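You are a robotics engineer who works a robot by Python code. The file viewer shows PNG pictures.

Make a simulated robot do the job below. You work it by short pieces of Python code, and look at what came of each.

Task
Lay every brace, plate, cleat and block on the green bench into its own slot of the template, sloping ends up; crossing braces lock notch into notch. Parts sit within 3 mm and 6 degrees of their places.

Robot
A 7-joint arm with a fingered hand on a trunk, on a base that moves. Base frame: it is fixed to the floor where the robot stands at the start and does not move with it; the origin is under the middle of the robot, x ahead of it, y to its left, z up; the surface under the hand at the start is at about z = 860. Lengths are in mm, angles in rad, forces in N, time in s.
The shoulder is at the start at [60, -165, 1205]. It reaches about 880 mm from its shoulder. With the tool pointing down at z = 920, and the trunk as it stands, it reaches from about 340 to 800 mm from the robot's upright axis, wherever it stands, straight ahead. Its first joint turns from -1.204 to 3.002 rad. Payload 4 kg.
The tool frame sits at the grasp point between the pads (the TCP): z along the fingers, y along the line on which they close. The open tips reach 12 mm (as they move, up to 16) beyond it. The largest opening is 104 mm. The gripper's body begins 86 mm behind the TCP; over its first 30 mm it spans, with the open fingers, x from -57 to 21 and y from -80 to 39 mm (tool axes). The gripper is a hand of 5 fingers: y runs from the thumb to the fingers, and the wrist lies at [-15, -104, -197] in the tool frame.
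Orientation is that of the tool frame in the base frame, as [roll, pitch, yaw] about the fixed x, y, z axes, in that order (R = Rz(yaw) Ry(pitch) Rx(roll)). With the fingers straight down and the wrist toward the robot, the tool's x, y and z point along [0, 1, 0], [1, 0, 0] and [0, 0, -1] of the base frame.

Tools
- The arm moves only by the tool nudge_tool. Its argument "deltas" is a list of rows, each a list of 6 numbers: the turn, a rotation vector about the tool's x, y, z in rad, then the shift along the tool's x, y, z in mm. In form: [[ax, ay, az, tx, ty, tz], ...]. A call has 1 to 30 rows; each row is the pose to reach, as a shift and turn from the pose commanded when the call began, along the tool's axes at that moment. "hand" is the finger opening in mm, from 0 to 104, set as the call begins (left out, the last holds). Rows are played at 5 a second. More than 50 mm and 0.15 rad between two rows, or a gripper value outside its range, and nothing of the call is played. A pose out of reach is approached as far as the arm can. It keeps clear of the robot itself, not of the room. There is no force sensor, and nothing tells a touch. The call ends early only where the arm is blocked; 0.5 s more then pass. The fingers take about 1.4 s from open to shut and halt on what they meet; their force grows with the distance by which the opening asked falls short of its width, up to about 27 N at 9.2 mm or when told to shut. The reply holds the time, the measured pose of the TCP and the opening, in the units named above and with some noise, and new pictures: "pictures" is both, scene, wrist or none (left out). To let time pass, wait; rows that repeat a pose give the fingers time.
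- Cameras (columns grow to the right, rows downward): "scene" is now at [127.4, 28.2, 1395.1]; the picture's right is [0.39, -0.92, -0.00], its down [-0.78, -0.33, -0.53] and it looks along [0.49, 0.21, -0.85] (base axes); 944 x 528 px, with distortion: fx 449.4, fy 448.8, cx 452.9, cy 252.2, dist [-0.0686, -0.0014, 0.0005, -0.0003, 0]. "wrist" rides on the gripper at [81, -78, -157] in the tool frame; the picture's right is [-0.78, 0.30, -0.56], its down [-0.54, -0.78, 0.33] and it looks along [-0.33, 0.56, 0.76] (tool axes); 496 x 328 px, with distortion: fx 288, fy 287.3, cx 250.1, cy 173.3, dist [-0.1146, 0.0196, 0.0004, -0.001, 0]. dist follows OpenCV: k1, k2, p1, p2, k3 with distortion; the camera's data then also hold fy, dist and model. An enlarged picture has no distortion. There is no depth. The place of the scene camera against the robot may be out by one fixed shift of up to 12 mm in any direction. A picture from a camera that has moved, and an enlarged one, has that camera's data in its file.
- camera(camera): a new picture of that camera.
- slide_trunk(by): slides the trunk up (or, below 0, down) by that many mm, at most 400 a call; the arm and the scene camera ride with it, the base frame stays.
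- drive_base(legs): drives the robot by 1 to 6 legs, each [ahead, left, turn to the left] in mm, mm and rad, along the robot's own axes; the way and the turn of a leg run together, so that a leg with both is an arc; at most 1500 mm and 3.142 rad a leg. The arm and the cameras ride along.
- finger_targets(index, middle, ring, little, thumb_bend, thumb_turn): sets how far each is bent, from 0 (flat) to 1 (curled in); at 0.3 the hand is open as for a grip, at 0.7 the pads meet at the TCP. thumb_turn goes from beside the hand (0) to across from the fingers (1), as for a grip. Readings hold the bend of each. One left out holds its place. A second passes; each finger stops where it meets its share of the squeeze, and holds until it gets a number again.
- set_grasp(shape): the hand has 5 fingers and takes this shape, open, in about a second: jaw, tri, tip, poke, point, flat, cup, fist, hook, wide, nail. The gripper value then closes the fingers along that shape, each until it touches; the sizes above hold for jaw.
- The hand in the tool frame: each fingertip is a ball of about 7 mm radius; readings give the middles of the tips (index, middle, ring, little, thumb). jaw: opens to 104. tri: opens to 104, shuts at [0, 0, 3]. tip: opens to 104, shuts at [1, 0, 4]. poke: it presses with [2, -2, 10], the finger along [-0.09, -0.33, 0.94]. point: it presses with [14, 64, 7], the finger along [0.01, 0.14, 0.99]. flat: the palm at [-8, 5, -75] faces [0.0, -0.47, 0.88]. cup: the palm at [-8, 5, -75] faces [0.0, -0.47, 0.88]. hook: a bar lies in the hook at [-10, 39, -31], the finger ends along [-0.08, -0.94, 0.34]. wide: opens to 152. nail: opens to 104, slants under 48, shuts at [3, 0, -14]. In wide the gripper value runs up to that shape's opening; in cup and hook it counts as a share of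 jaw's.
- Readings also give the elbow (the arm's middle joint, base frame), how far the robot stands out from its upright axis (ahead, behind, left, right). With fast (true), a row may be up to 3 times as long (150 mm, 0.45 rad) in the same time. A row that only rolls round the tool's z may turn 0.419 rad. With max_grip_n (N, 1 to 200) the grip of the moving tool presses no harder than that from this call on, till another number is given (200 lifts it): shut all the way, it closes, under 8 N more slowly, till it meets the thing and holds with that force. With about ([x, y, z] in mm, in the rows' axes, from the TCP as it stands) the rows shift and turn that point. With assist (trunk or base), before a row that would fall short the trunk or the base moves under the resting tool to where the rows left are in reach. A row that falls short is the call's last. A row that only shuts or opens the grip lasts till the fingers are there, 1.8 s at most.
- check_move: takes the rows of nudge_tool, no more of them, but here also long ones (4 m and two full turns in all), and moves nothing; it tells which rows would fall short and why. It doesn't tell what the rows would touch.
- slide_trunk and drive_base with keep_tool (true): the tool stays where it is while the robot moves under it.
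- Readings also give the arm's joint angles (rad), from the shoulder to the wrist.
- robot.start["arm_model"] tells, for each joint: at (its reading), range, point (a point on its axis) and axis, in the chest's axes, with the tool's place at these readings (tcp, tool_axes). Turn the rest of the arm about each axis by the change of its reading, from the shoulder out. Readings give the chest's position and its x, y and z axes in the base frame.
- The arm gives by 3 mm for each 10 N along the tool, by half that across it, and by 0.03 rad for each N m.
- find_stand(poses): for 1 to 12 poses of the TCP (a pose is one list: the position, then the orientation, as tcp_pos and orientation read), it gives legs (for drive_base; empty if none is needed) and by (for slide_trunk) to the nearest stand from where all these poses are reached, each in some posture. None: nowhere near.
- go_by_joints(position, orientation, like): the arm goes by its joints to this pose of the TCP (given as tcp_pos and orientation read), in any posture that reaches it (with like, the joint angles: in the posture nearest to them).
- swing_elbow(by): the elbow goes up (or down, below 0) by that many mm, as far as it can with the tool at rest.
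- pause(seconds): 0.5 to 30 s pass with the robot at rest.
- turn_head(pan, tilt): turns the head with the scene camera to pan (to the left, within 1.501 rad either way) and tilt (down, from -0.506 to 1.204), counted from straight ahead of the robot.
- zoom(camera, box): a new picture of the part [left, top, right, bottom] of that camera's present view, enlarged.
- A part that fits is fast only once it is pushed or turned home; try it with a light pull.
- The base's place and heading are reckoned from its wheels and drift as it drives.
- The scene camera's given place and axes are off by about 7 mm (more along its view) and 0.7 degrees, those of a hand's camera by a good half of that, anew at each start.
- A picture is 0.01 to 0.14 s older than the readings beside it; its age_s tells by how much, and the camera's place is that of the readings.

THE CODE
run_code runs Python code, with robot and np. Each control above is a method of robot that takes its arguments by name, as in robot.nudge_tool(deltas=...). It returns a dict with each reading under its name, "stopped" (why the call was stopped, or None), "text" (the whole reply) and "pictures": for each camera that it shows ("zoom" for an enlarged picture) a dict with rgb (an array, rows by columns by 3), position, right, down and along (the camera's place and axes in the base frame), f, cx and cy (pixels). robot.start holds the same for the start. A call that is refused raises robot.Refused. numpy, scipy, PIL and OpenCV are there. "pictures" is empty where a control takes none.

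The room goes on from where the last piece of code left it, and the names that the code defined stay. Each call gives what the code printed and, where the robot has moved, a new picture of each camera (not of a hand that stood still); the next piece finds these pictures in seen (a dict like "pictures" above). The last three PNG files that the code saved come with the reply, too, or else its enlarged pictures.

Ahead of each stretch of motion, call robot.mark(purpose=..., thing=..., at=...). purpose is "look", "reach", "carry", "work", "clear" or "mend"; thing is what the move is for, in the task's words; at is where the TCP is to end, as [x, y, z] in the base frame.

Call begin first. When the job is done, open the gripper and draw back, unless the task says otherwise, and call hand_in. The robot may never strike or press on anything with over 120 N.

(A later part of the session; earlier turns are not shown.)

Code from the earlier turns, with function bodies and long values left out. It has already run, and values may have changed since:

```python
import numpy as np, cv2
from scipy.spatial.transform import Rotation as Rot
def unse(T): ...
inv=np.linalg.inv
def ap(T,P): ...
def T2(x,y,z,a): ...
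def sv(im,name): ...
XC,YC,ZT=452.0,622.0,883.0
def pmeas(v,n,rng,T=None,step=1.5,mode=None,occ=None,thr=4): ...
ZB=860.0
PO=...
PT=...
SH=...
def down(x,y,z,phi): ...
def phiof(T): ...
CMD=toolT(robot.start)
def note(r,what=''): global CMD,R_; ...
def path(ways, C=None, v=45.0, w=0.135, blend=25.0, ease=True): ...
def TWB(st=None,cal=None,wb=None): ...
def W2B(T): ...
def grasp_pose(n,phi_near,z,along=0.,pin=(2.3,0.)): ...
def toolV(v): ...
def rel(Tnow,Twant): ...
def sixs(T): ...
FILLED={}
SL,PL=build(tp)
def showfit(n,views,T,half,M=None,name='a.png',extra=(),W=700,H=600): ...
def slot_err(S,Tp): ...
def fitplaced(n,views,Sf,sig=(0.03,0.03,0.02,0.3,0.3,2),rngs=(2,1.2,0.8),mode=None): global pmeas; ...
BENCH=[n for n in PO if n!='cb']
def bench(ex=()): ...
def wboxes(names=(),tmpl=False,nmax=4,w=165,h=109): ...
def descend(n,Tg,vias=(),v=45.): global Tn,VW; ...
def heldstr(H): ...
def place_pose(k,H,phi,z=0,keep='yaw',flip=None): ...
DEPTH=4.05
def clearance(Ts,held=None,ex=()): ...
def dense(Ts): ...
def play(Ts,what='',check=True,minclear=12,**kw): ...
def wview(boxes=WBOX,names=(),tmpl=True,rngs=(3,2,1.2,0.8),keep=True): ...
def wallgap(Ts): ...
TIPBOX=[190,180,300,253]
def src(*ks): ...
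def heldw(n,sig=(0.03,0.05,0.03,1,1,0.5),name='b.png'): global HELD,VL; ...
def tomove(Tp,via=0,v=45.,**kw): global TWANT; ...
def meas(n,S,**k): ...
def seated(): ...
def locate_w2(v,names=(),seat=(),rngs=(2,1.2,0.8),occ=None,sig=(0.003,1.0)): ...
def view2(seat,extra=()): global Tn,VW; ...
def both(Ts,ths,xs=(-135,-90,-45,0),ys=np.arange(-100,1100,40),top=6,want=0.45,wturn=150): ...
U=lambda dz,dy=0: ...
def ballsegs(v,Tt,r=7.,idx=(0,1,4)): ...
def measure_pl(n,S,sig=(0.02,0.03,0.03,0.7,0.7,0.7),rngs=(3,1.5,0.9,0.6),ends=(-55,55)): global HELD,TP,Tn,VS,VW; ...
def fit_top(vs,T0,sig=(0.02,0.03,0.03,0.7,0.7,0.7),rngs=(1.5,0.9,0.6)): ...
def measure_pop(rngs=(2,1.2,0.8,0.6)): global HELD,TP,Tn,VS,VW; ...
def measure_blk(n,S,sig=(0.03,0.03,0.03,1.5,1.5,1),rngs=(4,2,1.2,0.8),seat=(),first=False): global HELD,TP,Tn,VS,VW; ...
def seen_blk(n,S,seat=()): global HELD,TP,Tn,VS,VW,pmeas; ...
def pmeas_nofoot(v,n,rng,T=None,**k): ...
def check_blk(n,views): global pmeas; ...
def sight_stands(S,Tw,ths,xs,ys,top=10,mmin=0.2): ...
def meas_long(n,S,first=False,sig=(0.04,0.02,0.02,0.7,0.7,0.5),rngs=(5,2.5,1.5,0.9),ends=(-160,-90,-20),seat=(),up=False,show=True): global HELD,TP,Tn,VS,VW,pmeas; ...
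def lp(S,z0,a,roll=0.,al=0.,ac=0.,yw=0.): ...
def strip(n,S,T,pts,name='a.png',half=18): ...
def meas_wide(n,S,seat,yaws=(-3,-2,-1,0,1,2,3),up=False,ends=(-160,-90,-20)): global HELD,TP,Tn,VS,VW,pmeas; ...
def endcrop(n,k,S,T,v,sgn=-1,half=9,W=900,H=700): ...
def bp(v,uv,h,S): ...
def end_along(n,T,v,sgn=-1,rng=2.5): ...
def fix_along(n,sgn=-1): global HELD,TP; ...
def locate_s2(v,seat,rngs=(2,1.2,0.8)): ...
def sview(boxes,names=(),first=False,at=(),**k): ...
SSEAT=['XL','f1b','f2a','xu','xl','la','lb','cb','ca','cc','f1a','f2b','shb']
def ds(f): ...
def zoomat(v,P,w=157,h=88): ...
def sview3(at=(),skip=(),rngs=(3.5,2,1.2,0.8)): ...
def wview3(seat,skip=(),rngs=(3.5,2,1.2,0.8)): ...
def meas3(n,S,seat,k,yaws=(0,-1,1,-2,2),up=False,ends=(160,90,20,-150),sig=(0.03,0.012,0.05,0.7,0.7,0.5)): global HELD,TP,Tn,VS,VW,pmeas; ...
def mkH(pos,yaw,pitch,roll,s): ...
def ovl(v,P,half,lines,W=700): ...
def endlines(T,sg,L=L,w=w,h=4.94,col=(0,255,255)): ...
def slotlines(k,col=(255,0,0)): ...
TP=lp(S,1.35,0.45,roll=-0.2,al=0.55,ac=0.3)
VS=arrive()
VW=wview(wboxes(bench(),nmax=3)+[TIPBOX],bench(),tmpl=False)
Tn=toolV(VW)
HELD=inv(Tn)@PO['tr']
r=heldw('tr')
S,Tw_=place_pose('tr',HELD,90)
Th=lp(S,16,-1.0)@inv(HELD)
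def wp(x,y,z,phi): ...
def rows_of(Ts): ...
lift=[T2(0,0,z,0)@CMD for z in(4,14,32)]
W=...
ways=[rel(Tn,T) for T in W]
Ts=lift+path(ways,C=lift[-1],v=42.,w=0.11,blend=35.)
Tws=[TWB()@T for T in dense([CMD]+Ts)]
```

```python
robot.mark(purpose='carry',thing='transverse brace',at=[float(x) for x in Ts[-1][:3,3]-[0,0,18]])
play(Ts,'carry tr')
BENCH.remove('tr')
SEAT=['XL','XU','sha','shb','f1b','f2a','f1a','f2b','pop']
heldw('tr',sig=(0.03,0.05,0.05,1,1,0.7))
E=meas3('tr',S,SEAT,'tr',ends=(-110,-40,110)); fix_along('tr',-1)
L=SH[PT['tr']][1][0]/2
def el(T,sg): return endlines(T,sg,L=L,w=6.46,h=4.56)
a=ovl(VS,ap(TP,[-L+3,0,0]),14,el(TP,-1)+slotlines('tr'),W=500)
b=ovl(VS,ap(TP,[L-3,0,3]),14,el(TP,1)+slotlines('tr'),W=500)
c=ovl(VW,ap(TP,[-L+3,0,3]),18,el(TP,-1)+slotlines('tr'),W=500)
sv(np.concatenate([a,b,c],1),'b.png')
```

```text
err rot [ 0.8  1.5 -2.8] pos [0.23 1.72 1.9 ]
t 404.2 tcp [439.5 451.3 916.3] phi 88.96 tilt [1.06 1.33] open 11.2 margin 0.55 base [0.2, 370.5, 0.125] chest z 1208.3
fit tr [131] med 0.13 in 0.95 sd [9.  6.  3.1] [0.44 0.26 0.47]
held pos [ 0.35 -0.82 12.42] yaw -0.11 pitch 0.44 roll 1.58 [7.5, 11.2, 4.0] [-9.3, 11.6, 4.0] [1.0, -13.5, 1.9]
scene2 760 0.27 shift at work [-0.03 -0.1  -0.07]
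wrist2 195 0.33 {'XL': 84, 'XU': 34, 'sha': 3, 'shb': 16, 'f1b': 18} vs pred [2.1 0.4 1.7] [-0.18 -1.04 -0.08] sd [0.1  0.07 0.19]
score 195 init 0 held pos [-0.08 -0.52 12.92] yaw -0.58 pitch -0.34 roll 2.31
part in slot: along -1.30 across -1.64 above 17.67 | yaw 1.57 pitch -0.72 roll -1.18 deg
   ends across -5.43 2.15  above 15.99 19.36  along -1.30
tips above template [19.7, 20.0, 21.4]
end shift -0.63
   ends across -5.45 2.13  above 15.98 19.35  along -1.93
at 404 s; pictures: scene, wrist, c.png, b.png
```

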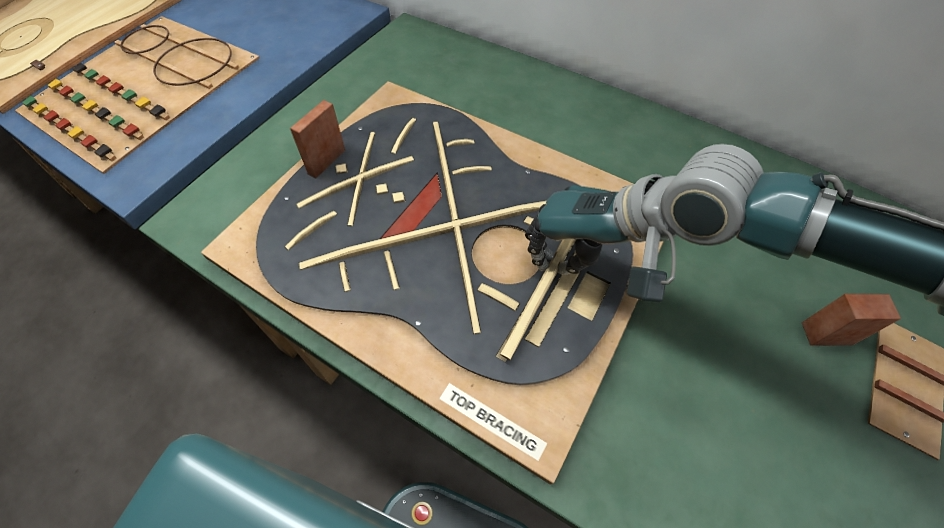

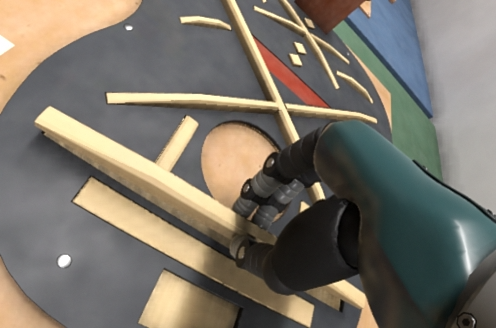

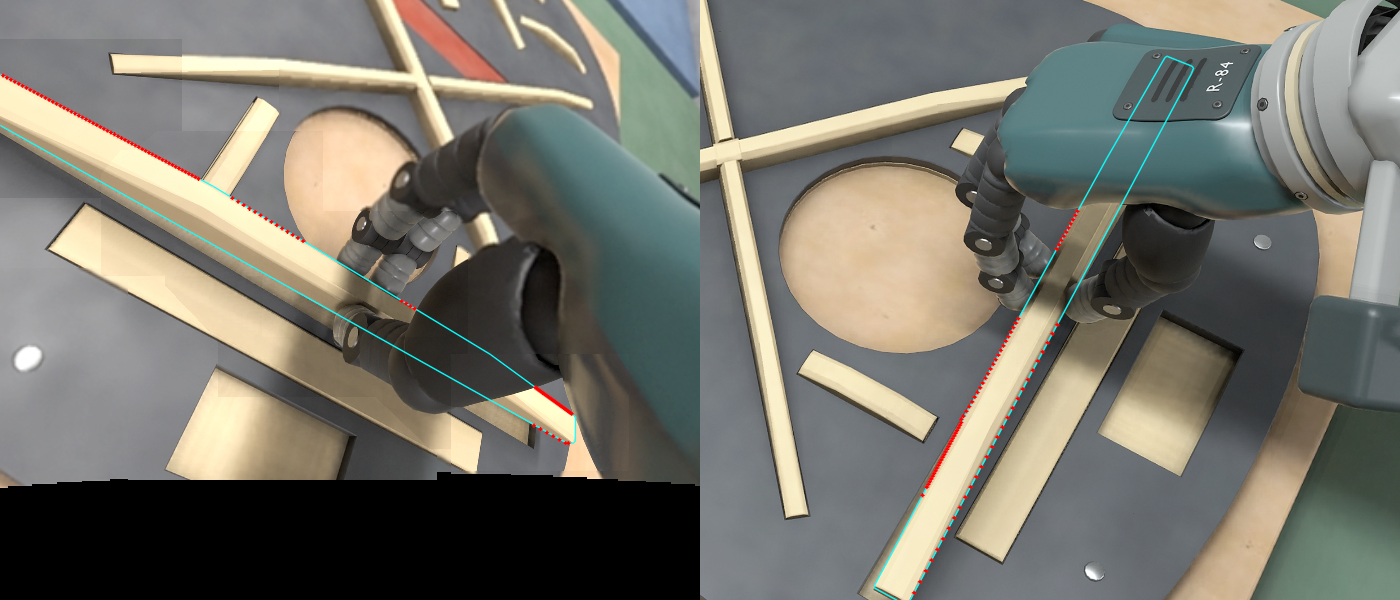

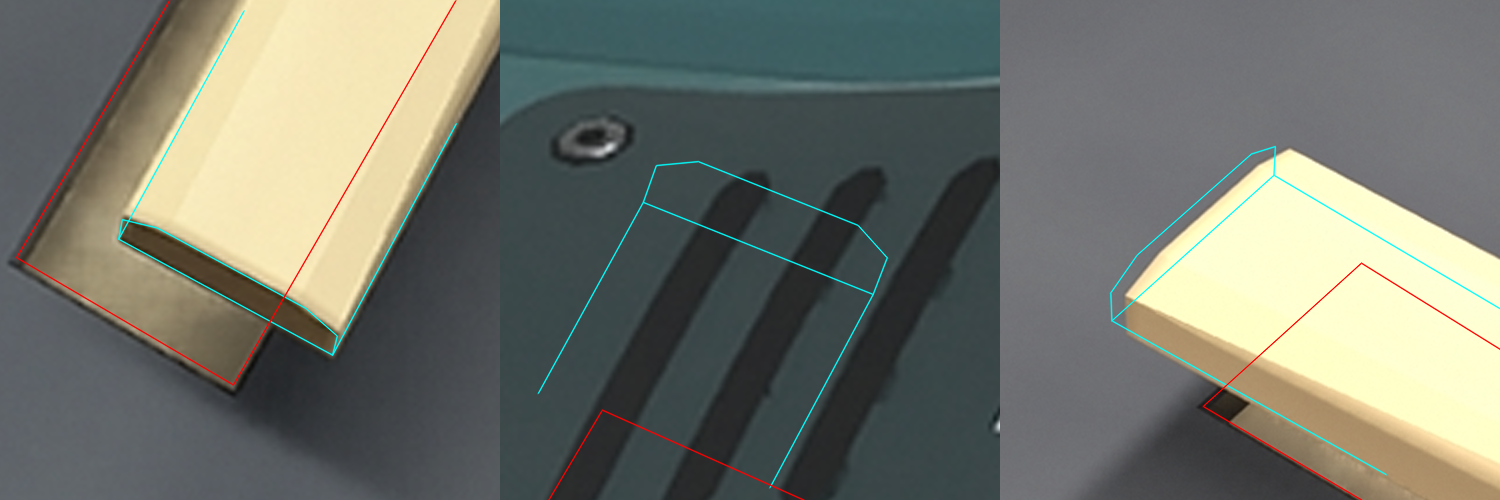

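```python
TP=lp(S,17.2,-0.9,roll=-1.1,al=-1.4,ac=-1.7,yw=1.57);print(slot_err(S,TP));HELD=inv(Tn)@TP;print(heldstr(HELD))
tomove(lp(S,5.8,-1.3),via=5,v=20.)
XBOX=[[20,90,144,172],[100,135,224,217],[300,262,390,322],[90,70,255,180],[190,20,355,130]]
E=meas3('tr',S,SEAT,'tr',ends=(-110,-40)); fix_along('tr',-1)
a=ovl(VS,ap(TP,[-L+3,0,0]),14,el(TP,-1)+slotlines('tr'),W=500)
b=ovl(VW,ap(TP,[L-10,0,3]),22,el(TP,1)+slotlines('tr'),W=500)
c=ovl(VW,ap(TP,[-L+3,0,3]),18,el(TP,-1)+slotlines('tr'),W=500)
sv(np.concatenate([a,b,c],1),'b.png')
```

```text
part in slot: along -1.40 across -1.70 above 17.20 | yaw 1.56 pitch -0.91 roll -1.09 deg
pos [ 0.03 -0.59 13.39] yaw -0.58 pitch -0.14 roll 2.22
err rot [-2.7 -2.4  1.4] pos [ 0.88  0.74 -0.68]
t 404.9 tcp [440.  453.5 905.6] phi 87.34 tilt [1.67 2.53] open 11.2 margin 0.54 base [0.2, 370.5, 0.125] chest z 1208.3
scene2 762 0.26 shift at work [ 0.06 -0.16 -0.04]
wrist2 195 0.18 {'XL': 83, 'XU': 33, 'sha': 4, 'shb': 15, 'f1b': 18, 'f1a': 4, 'f2b': 3} vs pred [ 1.6  0.7 -0.5] [ 0.27 -1.05 -0.14] sd [0.08 0.06 0.16]
score 240 init -1 held pos [-1.16 -0.2  13.51] yaw -0.55 pitch -0.37 roll 2.00
part in slot: along 1.34 across 0.02 above 6.12 | yaw -0.17 pitch -1.31 roll 0.35 deg
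   ends across 0.45 -0.41  above 2.98 9.27  along 1.34
tips above template [8.8, 9.3, 10.1]
end shift -1.44
   ends across 0.45 -0.40  above 2.95 9.24  along -0.10
at 405 s; pictures: scene, wrist, c.png, b.png
```

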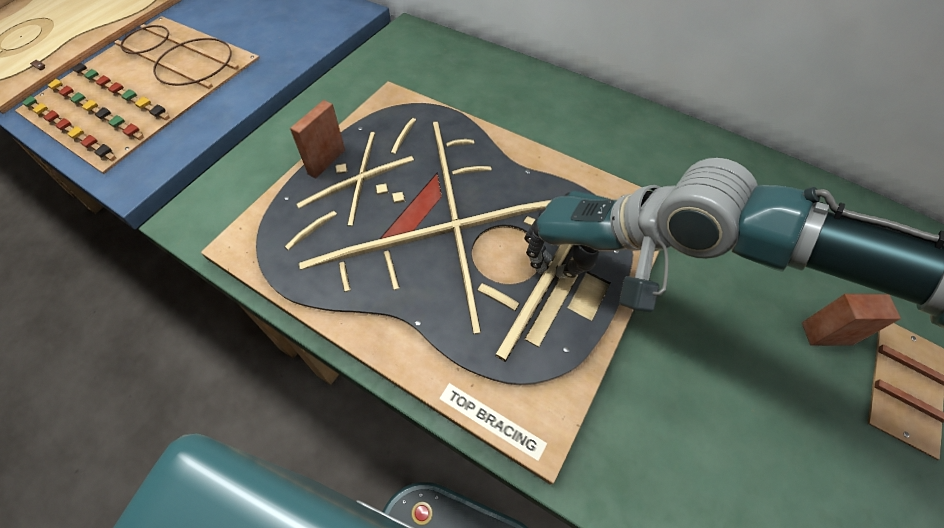

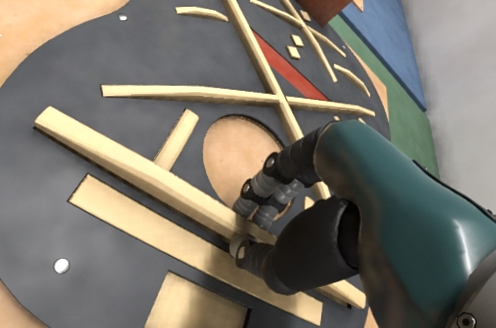

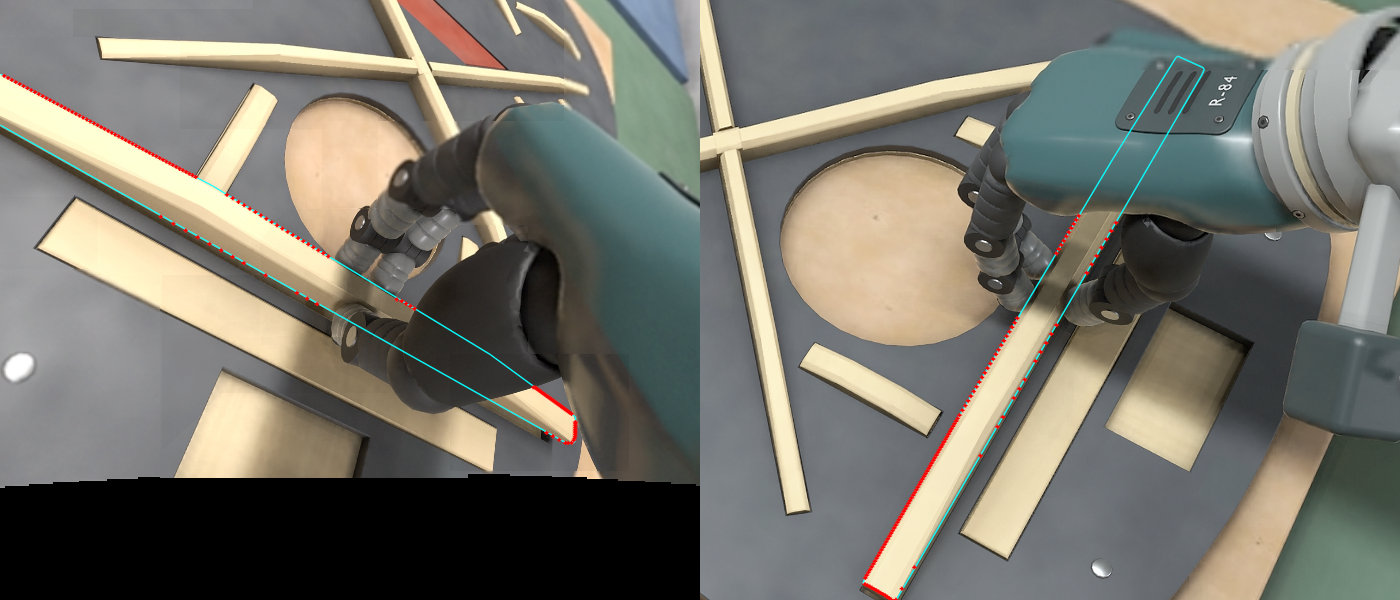

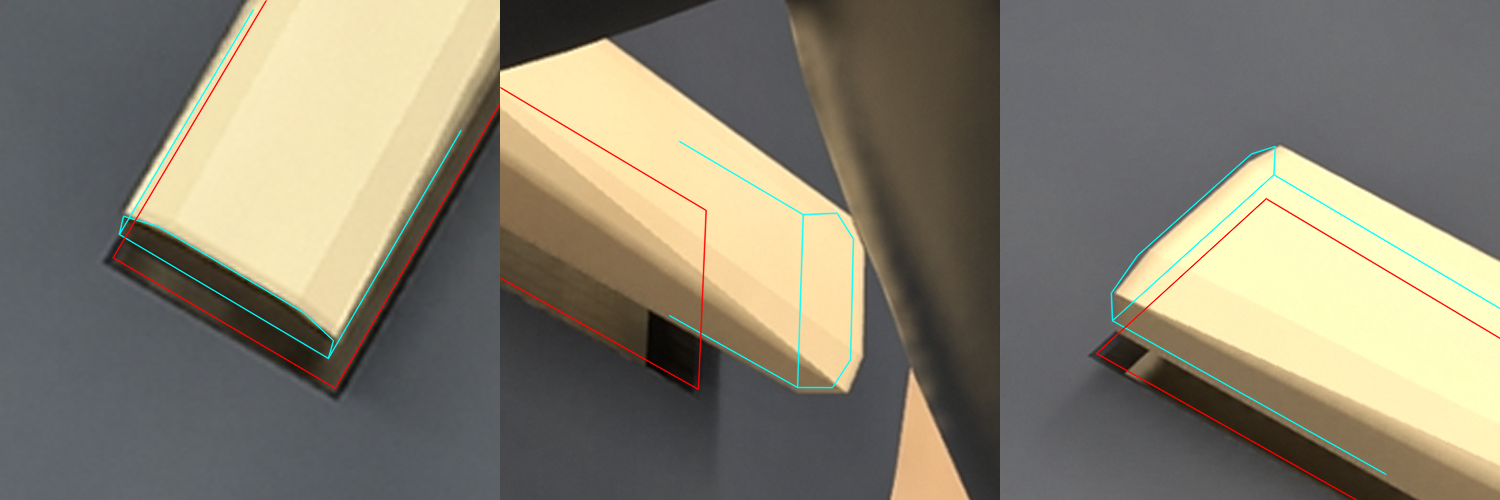

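```python
TP=lp(S,6.1,-1.31,roll=0.35,al=0.05,ac=-0.05,yw=-0.19);HELD=inv(Tn)@TP
tomove(lp(S,0.1,-1.3,roll=0.3,al=0.15,ac=-0.05),via=0,v=12.)
E=meas3('tr',S,SEAT,'tr',ends=(-110,-40),up=True,yaws=(0,-1,1)); fix_along('tr',-1)
a=ovl(VS,ap(TP,[-L+3,0,0]),14,el(TP,-1)+slotlines('tr'),W=500)
b=ovl(VW,ap(TP,[L-10,0,3]),22,el(TP,1)+slotlines('tr'),W=500)
c=ovl(VW,ap(TP,[-L+3,0,3]),18,el(TP,-1)+slotlines('tr'),W=500)
sv(np.concatenate([a,b,c],1),'b.png')
```

```text
err rot [ 0.3 -1.3  4.3] pos [-1.43 -0.36 -0.28]
t 405.4 tcp [441.5 453.1 899.9] phi 87.29 tilt [1.72 2.47] open 11.2 margin 0.55 base [0.2, 370.5, 0.125] chest z 1208.3
scene2 761 0.25 shift at work [-0.02 -0.13 -0.  ]
wrist2 187 0.19 {'XL': 83, 'XU': 27, 'sha': 3, 'shb': 15, 'f1b': 10, 'f1a': 6, 'f2b': 8} vs pred [ 3.4 -0.5  0.8] [ 0.3  -0.73  1.11] sd [0.08 0.06 0.16]
score 226 init 0 held pos [ 0.03 -0.53 12.98] yaw -0.64 pitch -0.55 roll 2.35
part in slot: along 0.68 across -0.32 above 0.36 | yaw -0.13 pitch -1.16 roll 0.07 deg
   ends across -0.00 -0.65  above -2.44 3.16  along 0.68
tips above template [2.6, 3.1, 3.8]
end shift -0.42
   ends across -0.00 -0.65  above -2.45 3.15  along 0.27
at 405 s; pictures: scene, wrist, c.png, b.png
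```

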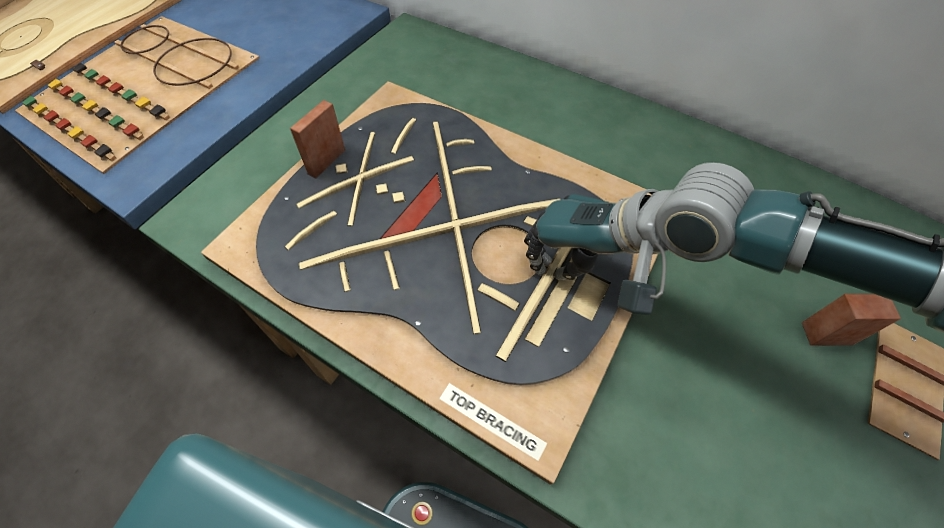

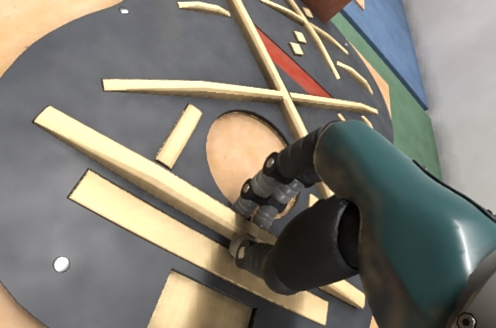

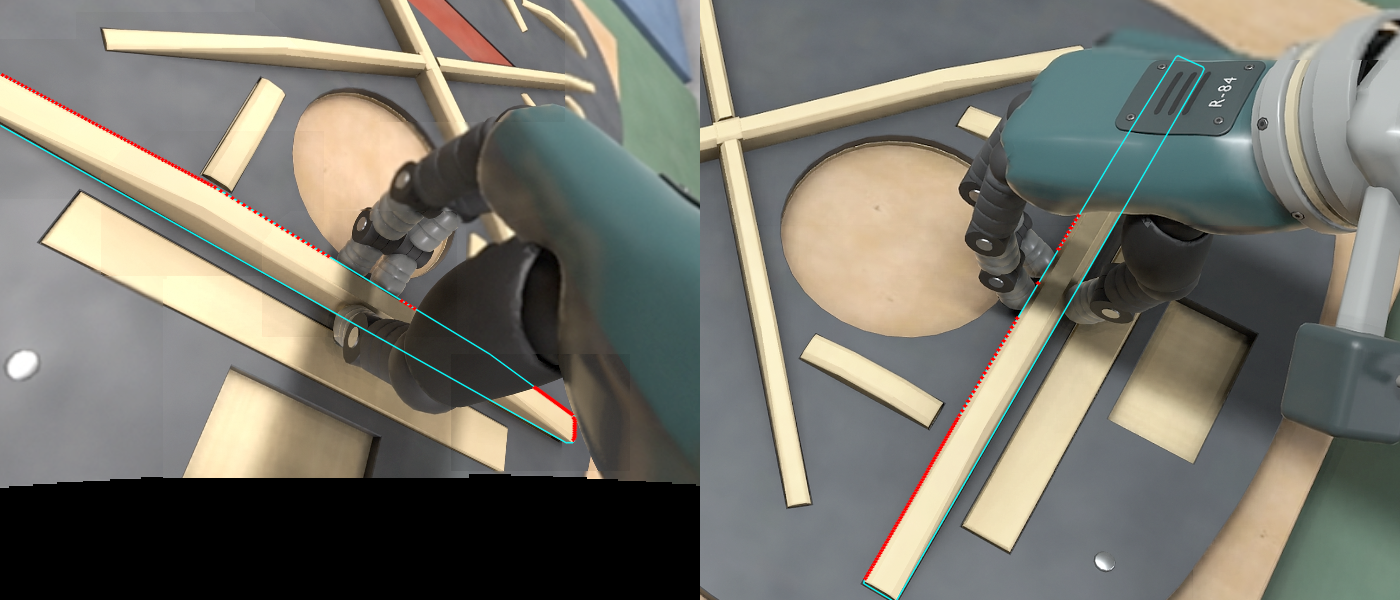

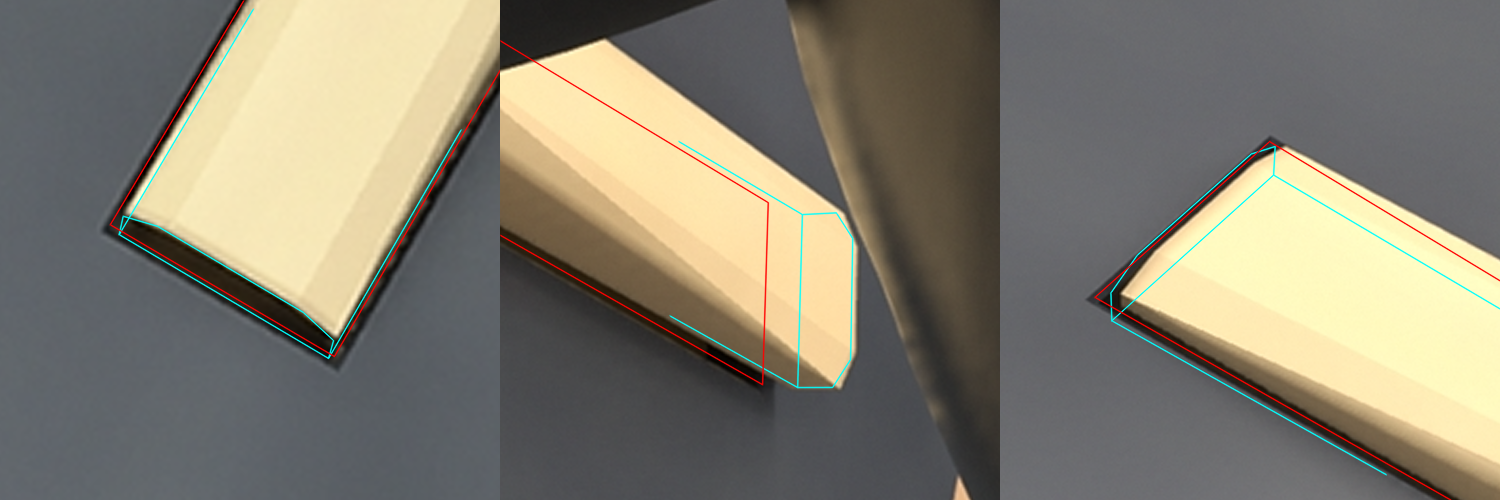

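```python
TP=lp(S,0.36,-1.16,roll=0.07,al=0.55,ac=-0.32,yw=-0.13);HELD=inv(Tn)@TP
tomove(lp(S,0.0,-1.16,roll=0.07,al=-0.05,ac=0.0),via=0,v=8.)
E=meas3('tr',S,SEAT,'tr',ends=(-110,-40),up=True,yaws=(0,)); 
d=unse(inv(S)@TP);fix_along('tr',-1)
ok=abs(d[3]-0.2)<0.8 and abs(d[4])+abs(d[2])*138<0.75 and d[5]+d[1]*138<-1.2
print(ok)
if ok:
    robot.mark(purpose='clear',thing='transverse brace',at=[float(x) for x in CMD[:3,3]])
    play([CMD],'open tr',hand=21)
    HOLDING=None;FILLED['tr']='tr';PO['tr']=S@T2(0,0,-DEPTH,0)
    VS=sview3([ap(PO['tr'],[x,0,3]) for x in(-110,-40)]);VW=wview3(SEAT);Tn=toolV(VW)
    T=fitplaced('tr',[VW,VS],PO['tr'],sig=(0.03,0.02,0.01,0.3,0.3,2));TP=PO['tr']
a=ovl(VS,ap(TP,[-L+3,0,0]),14,el(TP,-1)+slotlines('tr'),W=500)
b=ovl(VW,ap(TP,[L-10,0,3]),22,el(TP,1)+slotlines('tr'),W=500)
c=ovl(VW,ap(TP,[-L+3,0,3]),18,el(TP,-1)+slotlines('tr'),W=500)
sv(np.concatenate([a,b,c],1),'b.png')
```

```text
err rot [ 0.8  2.3 -5.6] pos [ 1.35 -0.97 -0.74]
t 406.1 tcp [439.5 452.5 900.2] phi 87.74 tilt [1.59 2.43] open 11.2 margin 0.55 base [0.2, 370.5, 0.125] chest z 1208.3
scene2 763 0.24 shift at work [ 0.05 -0.14 -0.04]
wrist2 189 0.19 {'XL': 85, 'XU': 26, 'sha': 1, 'shb': 15, 'f1b': 17, 'f1a': 5, 'f2b': 7} vs pred [ 1.7  1.2 -0.1] [-0.6  -1.72  0.26] sd [0.08 0.06 0.16]
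score 225 init 0 held pos [ 0.04 -0.5  13.03] yaw -0.39 pitch -0.40 roll 2.60
part in slot: along -0.22 across -0.15 above -0.17 | yaw 0.12 pitch -1.27 roll -0.14 deg
   ends across -0.45 0.15  above -3.22 2.89  along -0.22
tips above template [2.1, 2.6, 3.4]
end shift -0.23
   ends across -0.45 0.15  above -3.23 2.88  along -0.45
True
err rot [ 0. -0. -0.] pos [ 0.09 -0.1  -0.11]
t 407.3 tcp [439.4 452.4 900.3] phi 87.74 tilt [1.59 2.43] open 20.4 margin 0.55 base [0.2, 370.5, 0.125] chest z 1208.3
scene2 762 0.25 shift at work [-0.03 -0.06 -0.01]
wrist2 189 0.18 {'XL': 83, 'XU': 25, 'sha': 1, 'shb': 15, 'f1b': 18, 'f1a': 5, 'f2b': 8} vs pred [ 1.7  1.  -0.1] [-0.66 -1.71  0.27] sd [0.08 0.06 0.16]
fit tr [146, 104] med 0.32 in 0.98 sd [5.9 0.8 0.4] [0.08 0.07 0.07]
tr part in slot: along -0.22 across -0.11 above 0.33 | yaw 0.05 pitch -0.01 roll -0.18 deg
at 407 s; pictures: scene, wrist, c.png, b.png
```

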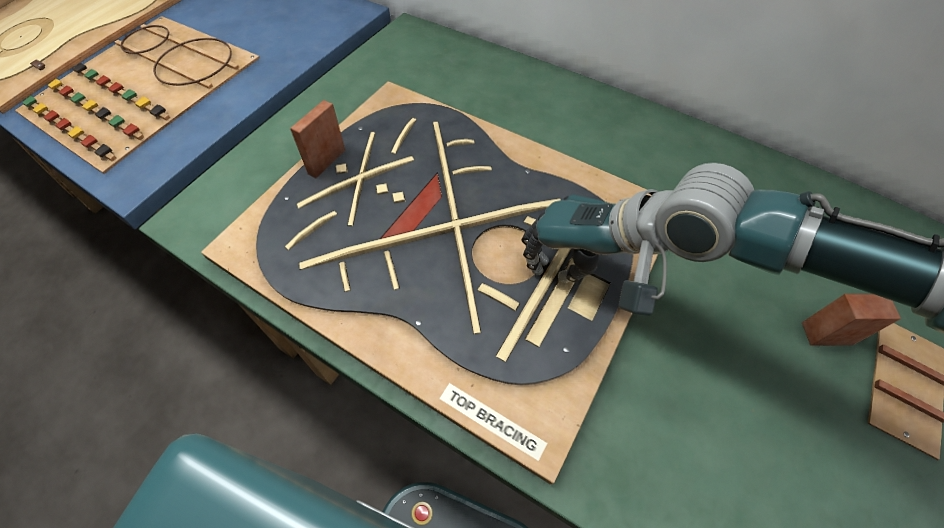

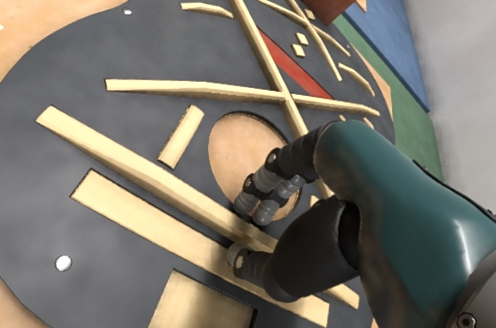

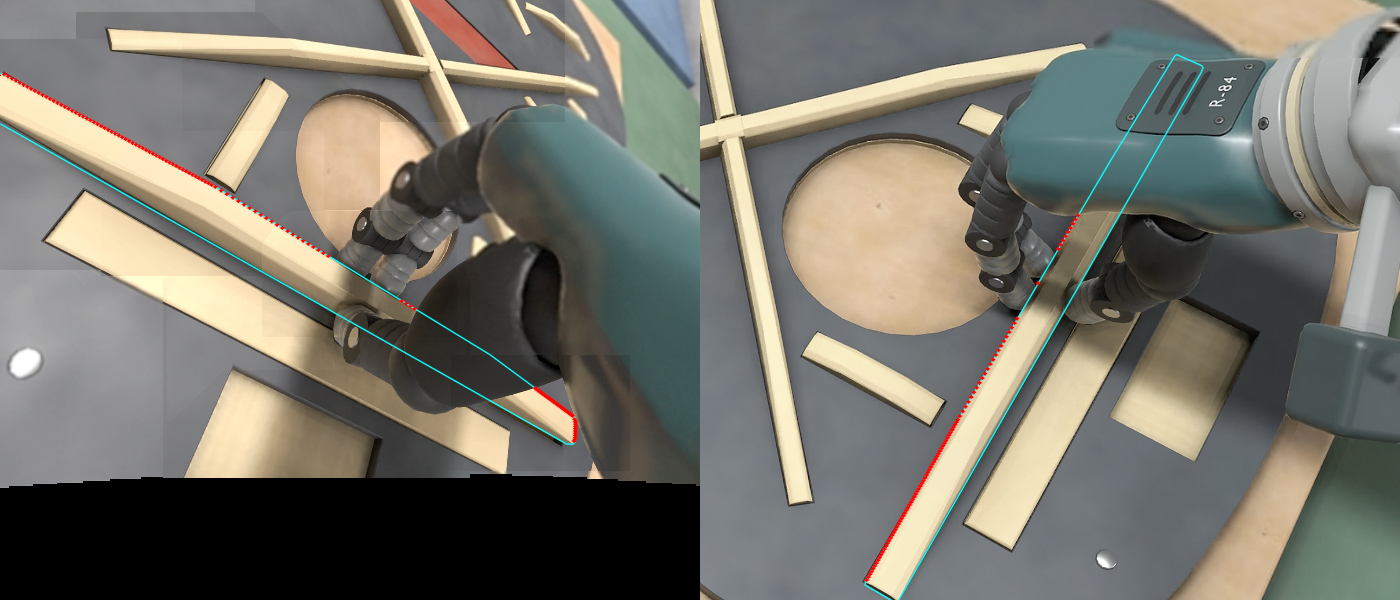

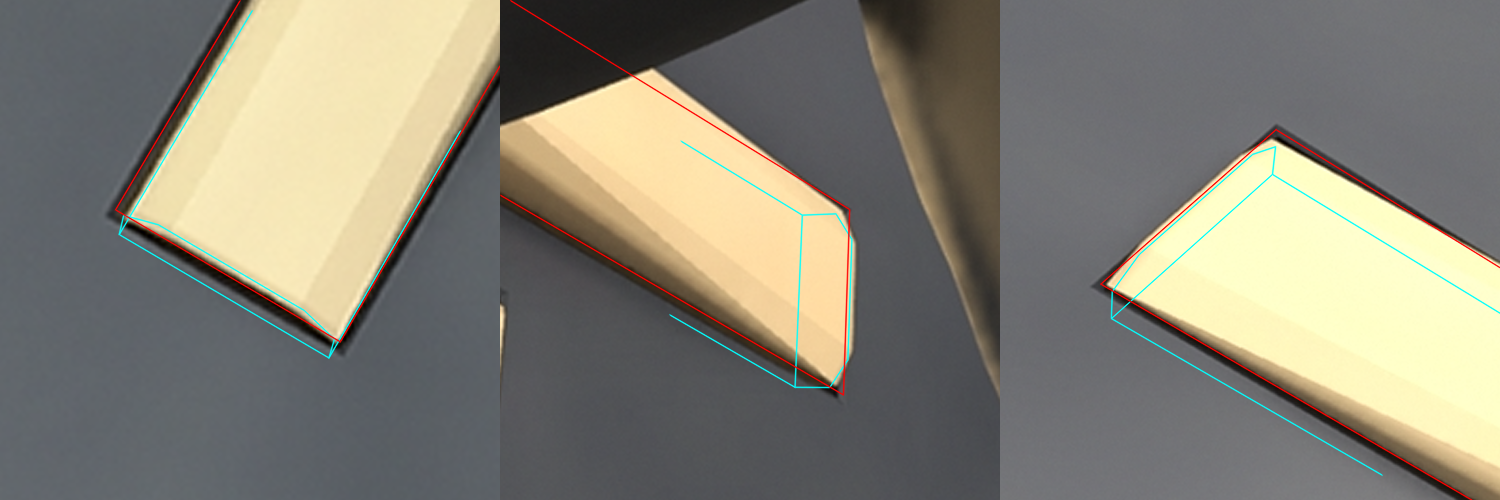

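```python
print(SL['neck'],SH['neck'])
SSEAT.append('tr')
Tg_=grasp_pose('neck',30,ZB+71,0,pin=(0,0))
up=T2(0,0,45,0)@CMD
ways=[up,W2B(down(520,300,985,np.radians(58))),W2B(T2(0,0,58,0)@Tg_)]
Ts=path(ways,blend=30.);print(len(Ts),clearance([TWB()@T for T in dense([CMD]+Ts)]))
print(np.round([(TWB()@T)[:3,3] for T in Ts]))
robot.mark(purpose='reach',thing='neck block',at=[float(x) for x in W2B(Tg_)[:3,3]])
play(Ts,'to neck',hand=48)
VS=sview3([ap(PO['tr'],[x,0,3]) for x in(-110,0,110)]+[ap(PO['neck'],[0,0,43])])
fitplaced('tr',[VS],PO['tr'],sig=(0.01,0.003,0.01,0.3,0.3,0.3))
VW=wview(wboxes(bench(),nmax=2)+[TIPBOX,[150,190,330,310]],bench(),tmpl=False);Tn=toolV(VW)
print('tool vs target',sixs(inv(Tg_)@Tn))
showfit('neck',[VW,VS],PO['neck'],80,[VW.MP['neck'],pmeas(VS,'neck',1.5)],W=700,H=600,name='c.png')
```

```text
[np.float64(457.8176905928138), np.float64(423.23391930153457), 0, np.float64(64.7024065356063), np.float64(34.725862162832534)] ['box', array([64.  , 33.8 , 85.92])]
11 {'neck': 50, 'tail': 329}
[[456. 480. 922.]
 [464. 458. 947.]
 [478. 418. 957.]
 [493. 378. 967.]
 [507. 337. 976.]
 [522. 296. 984.]
 [538. 255. 986.]
 [554. 214. 986.]
 [570. 172. 986.]
 [586. 131. 987.]
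 [592. 115. 987.]]
err rot [-2.3  2.9  1.2] pos [ 0.41 -0.01  2.96]
t 409.8 tcp [562.1  81.9 986.8] phi 28.37 tilt [-0.    0.19] open 47.6 margin 0.71 base [0.2, 370.5, 0.125] chest z 1206.7
scene2 903 0.27 shift at work [ 0.04 -0.13  0.04]
fit tr [183] med 0.23 in 0.99 sd [6.  2.3 0.3] [0.25 0.06 0.26]
tr part in slot: along -0.02 across -0.03 above -0.03 | yaw 0.10 pitch 0.02 roll -0.21 deg
wrist (111, 0.21, 1.0) vs predicted [-0.6  2.1  0.6] [ 0.27  0.92 -0.96] sd [0.29 0.28 0.42]
tool vs target rot(deg) [-0.09  0.12  0.08] pos [  1.08   0.1  -55.01]
at 410 s; pictures: scene, wrist, c.png
```

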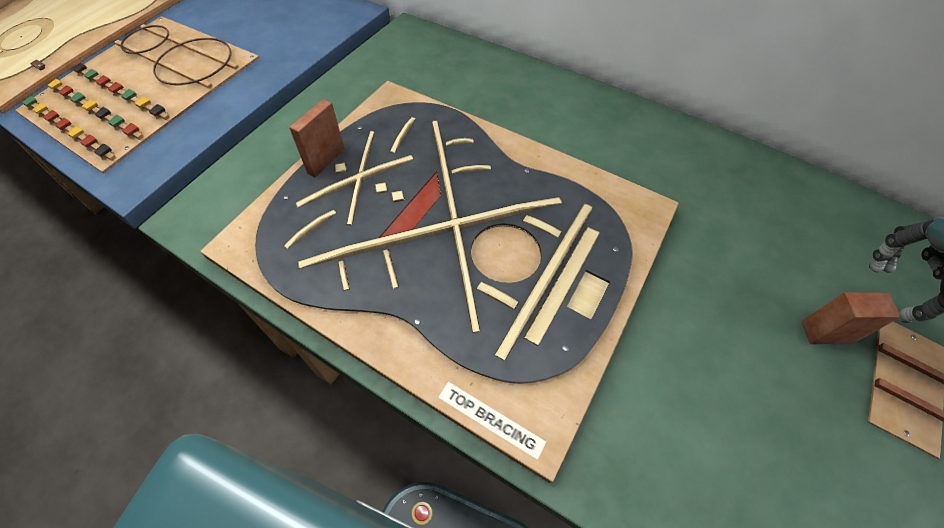

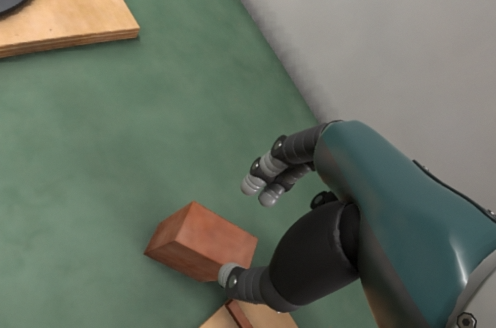

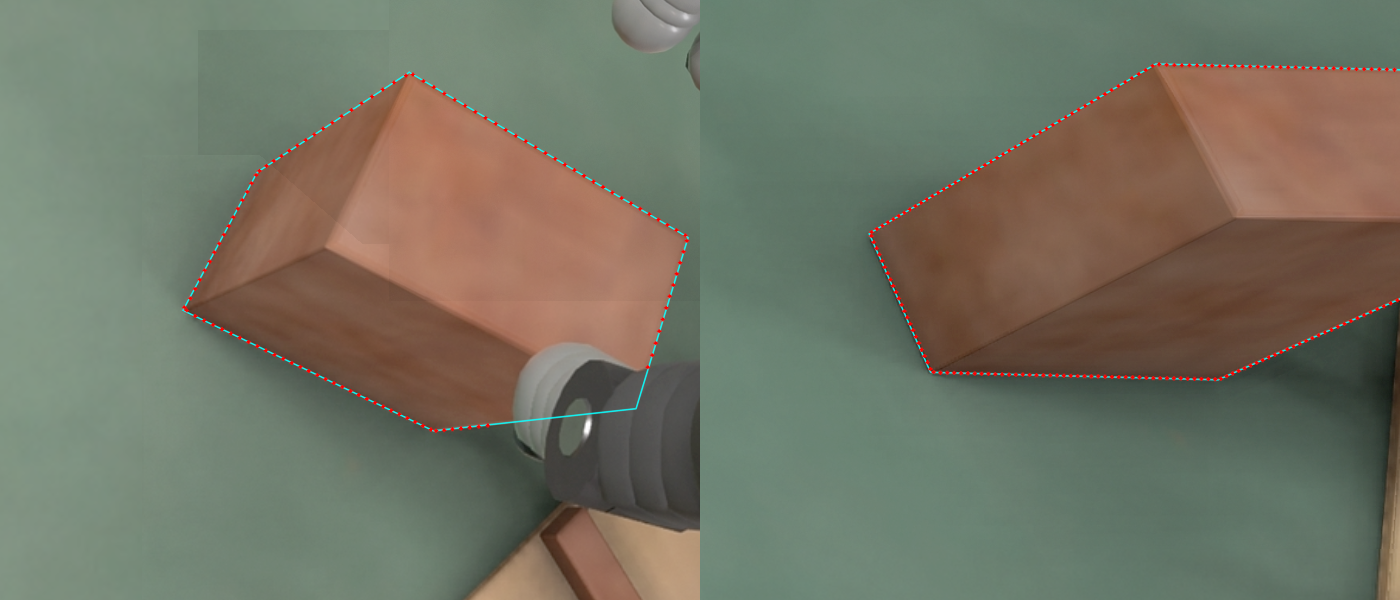

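```python
descend('neck',Tg_,v=35.)
print(R_['fingertips'])
showfit('neck',[VW],PO['neck'],80,[VW.MP['neck']],W=800,H=600,name='c.png')
```

```text
err rot [ 1.6  0.1 -1.6] pos [-0.65 -0.58 -1.81]
t 410.9 tcp [562.3  80.1 933.6] phi 28.55 tilt [-0.11  0.01] open 47.6 margin 0.68 base [0.2, 370.5, 0.125] chest z 1206.7
wrist (72, 0.17, 1.0) vs predicted [ 1.1  0.4 -0.1] [ 0.39 -0.97 -0.01] sd [0.2  0.31 0.57]
tool vs target rot(deg) [-0.07 -0.04 -0.01] pos [ 0.49 -0.8  -1.13] tips [7.2, 31.1, 4.1] [0.4, -31.9, 2.6]
[[7.2, 31.1, 4.1], [-9.0, 30.7, 4.0], [-24.0, -6.6, -55.7], [-36.6, -7.9, -62.5], [0.4, -31.9, 2.6]]
at 411 s; pictures: scene, wrist, c.png
```

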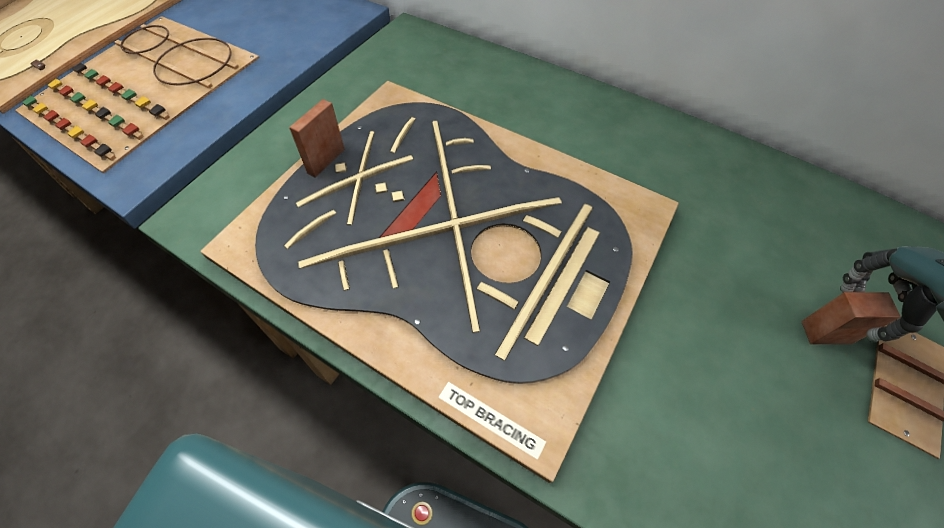

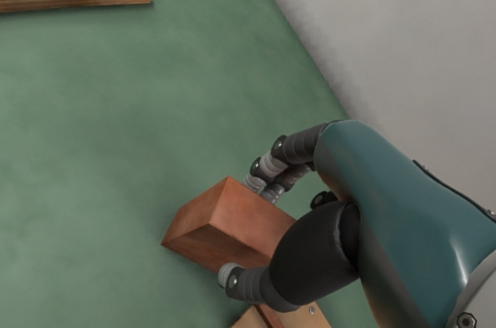

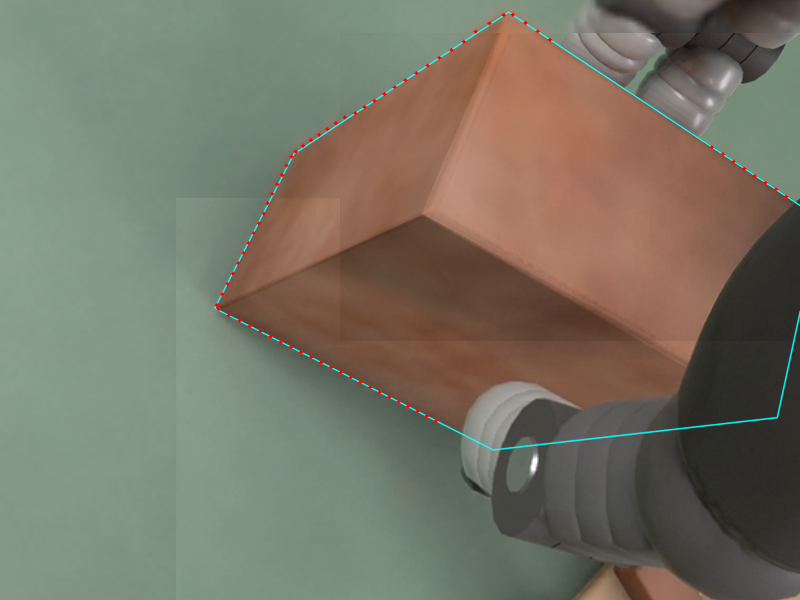

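```python
XBOX=[[150,165,290,258],[150,205,290,298]]
play([CMD]*4,'shut neck',hand=0,max_grip_n=7.5)
HELD=inv(Tn)@PO['neck'];print(heldstr(HELD),R_['opening'],R_['fingertips'])
heldw('neck',sig=(0.05,0.05,0.05,1.5,1.5,0.7))
```

```text
err rot [-2.2  2.  -0. ] pos [ 0.08  0.27 -0.2 ]
t 412.6 tcp [562.5  80.3 933.8] phi 28.54 tilt [-0.05  0.17] open 30.4 margin 0.68 base [0.2, 370.5, 0.125] chest z 1206.7
pos [-0.44  0.72 72.13] yaw 0.01 pitch -0.04 roll 0.07 30.4 [[7.9, 21.5, 3.1], [-8.9, 21.8, 3.8], [-24.3, -8.1, -62.3], [-36.2, -7.7, -66.7], [-0.2, -23.0, 3.2]]
fit neck [177] med 0.17 in 1.00 sd [3.3 1.6 1.6] [0.12 0.14 0.57]
held pos [-0.63 -0.19 71.96] yaw 0.38 pitch 0.08 roll 0.21 [7.9, 21.5, 3.1] [-8.9, 21.8, 3.8] [-0.2, -23.0, 3.2]
at 413 s; pictures: scene, wrist, b.png
```

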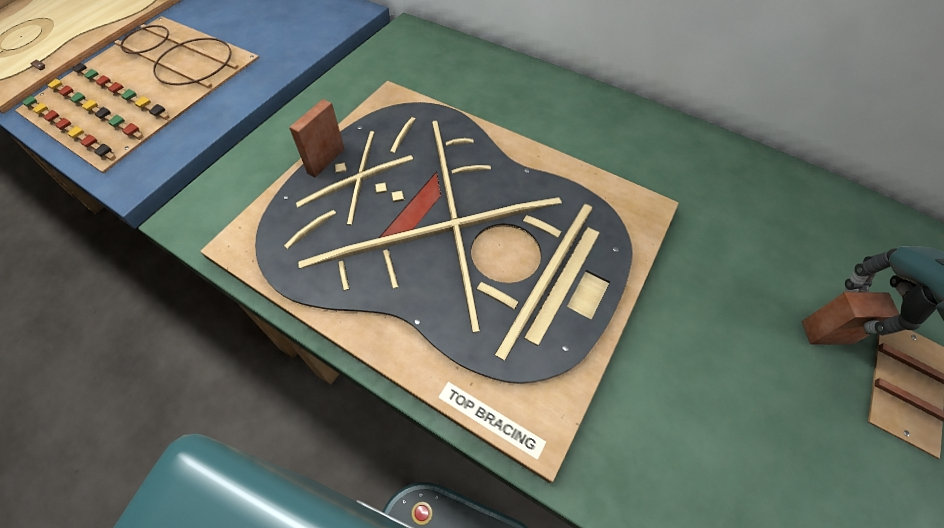

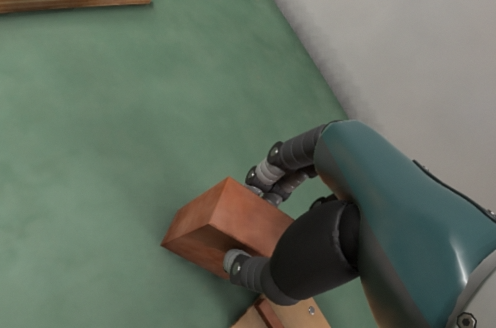

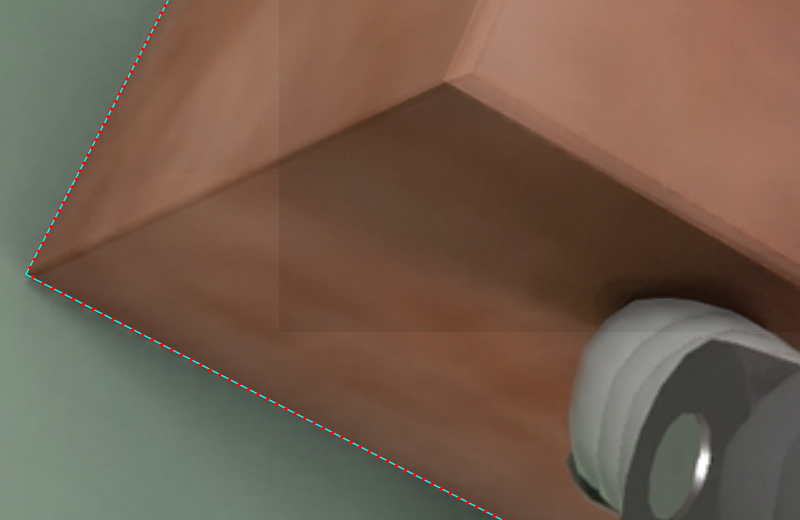

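```python
HOLDING='neck'
S,Tw_=place_pose('neck',HELD,90)
Th=S@T2(0,0,13,0)@inv(HELD)
print(np.degrees(phiof(Th)),Th[:3,3])
lift=[CMD]+[T2(0,0,z,0)@CMD for z in(4,14,32)]
W=[down(582,140,ZT+72+38,np.radians(35)),down(470,392,ZT+72+38,np.radians(85)),T2(0,0,14,0)@Th,Th]
ways=[rel(Tn,T) for T in W]
Ts=lift+path(ways,C=lift[-1],v=38.,w=0.12,blend=28.)
Tws=[TWB()@T for T in dense([CMD]+Ts)]
print(len(Ts),clearance(Tws,'neck'))
print(np.round([(TWB()@T@HELD)[:3,3]-[0,0,ZT] for T in Ts]))
robot.mark(purpose='carry',thing='neck block',at=[float(x) for x in Ts[-1][:3,3]-[0,0,17]])
play(Ts,'carry neck',hand=0,max_grip_n=12)
BENCH.remove('neck')
ds(measure_blk)
```

```text
90.3827203751868 [457.28 423.16 968.23]
15 {'tail': 387}
[[593. 113. -24.]
 [593. 113. -20.]
 [593. 113. -10.]
 [593. 113.   8.]
 [588. 125.  23.]
 [576. 153.  38.]
 [562. 186.  39.]
 [547. 220.  39.]
 [532. 254.  39.]
 [517. 287.  40.]
 [502. 321.  40.]
 [487. 355.  40.]
 [473. 388.  38.]
 [460. 418.  27.]
 [458. 422.  15.]]
err rot [ 7.1 -5.7  1.6] pos [-0.1  -0.52 -0.69]
t 416.1 tcp [439.2 392.5 973.6] phi 88.36 tilt [ 0.11 -0.04] open 28.7 margin 0.47 base [0.2, 370.5, 0.125] chest z 1204.5
predict + NULL snap + NULL 'wrist' CALL CALL inv + NULL TC CALL @ HELD @ =>Tp;
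 SH PT n 1 2 =>h;
 sview + NULL scene_boxes + NULL bench + NULL CALL 3 'nmax', CALL bench + NULL CALL first ap + NULL Tp 0, 0, 20 CALL ap + NULL Tp 0 0 h 20 - CALL 'first', 'at' CALL =>VS;
 wview + NULL wboxes + NULL bench + NULL CALL True 4 'nmax', CALL TIPBOX + XBOX + bench + NULL CALL False 'keep', CALL =>VW;
 toolV + NULL VW CALL =>Tn;
 occ_hand + NULL Tn R_ 'fingertips' CALL =>oc;
 seat locate_w2 + NULL VW bench + NULL CALL seat, oc 'occ', CALL toolV + NULL VW CALL =>Tn;
 fitpart + NULL n VW VS Tn HELD @ sig, oc rngs 'occ', 'rngs' CALL =>TP;
 inv + NULL Tn CALL TP @ =>HELD;
 print + NULL 'held' heldstr + NULL HELD CALL CALL print + NULL slot_err + NULL S TP CALL CALL verts + NULL SH PT n CALL None None 2 =>V;
 print + NULL 'foot corners off' np round + NULL|self ap + NULL inv + NULL S CALL TP @ V CALL V - 2 CALL tolist + NULL|self CALL CALL showfit + NULL n VW VS TP T2 + NULL 0 0 0 0 CALL @ 95 fitpart M 750 620 'c.png' fsegs + NULL n 'keys', CALL 0, 255, 0 'W', 'H', 'name', 'extra' CALL
at 416 s; pictures: scene, wrist
```

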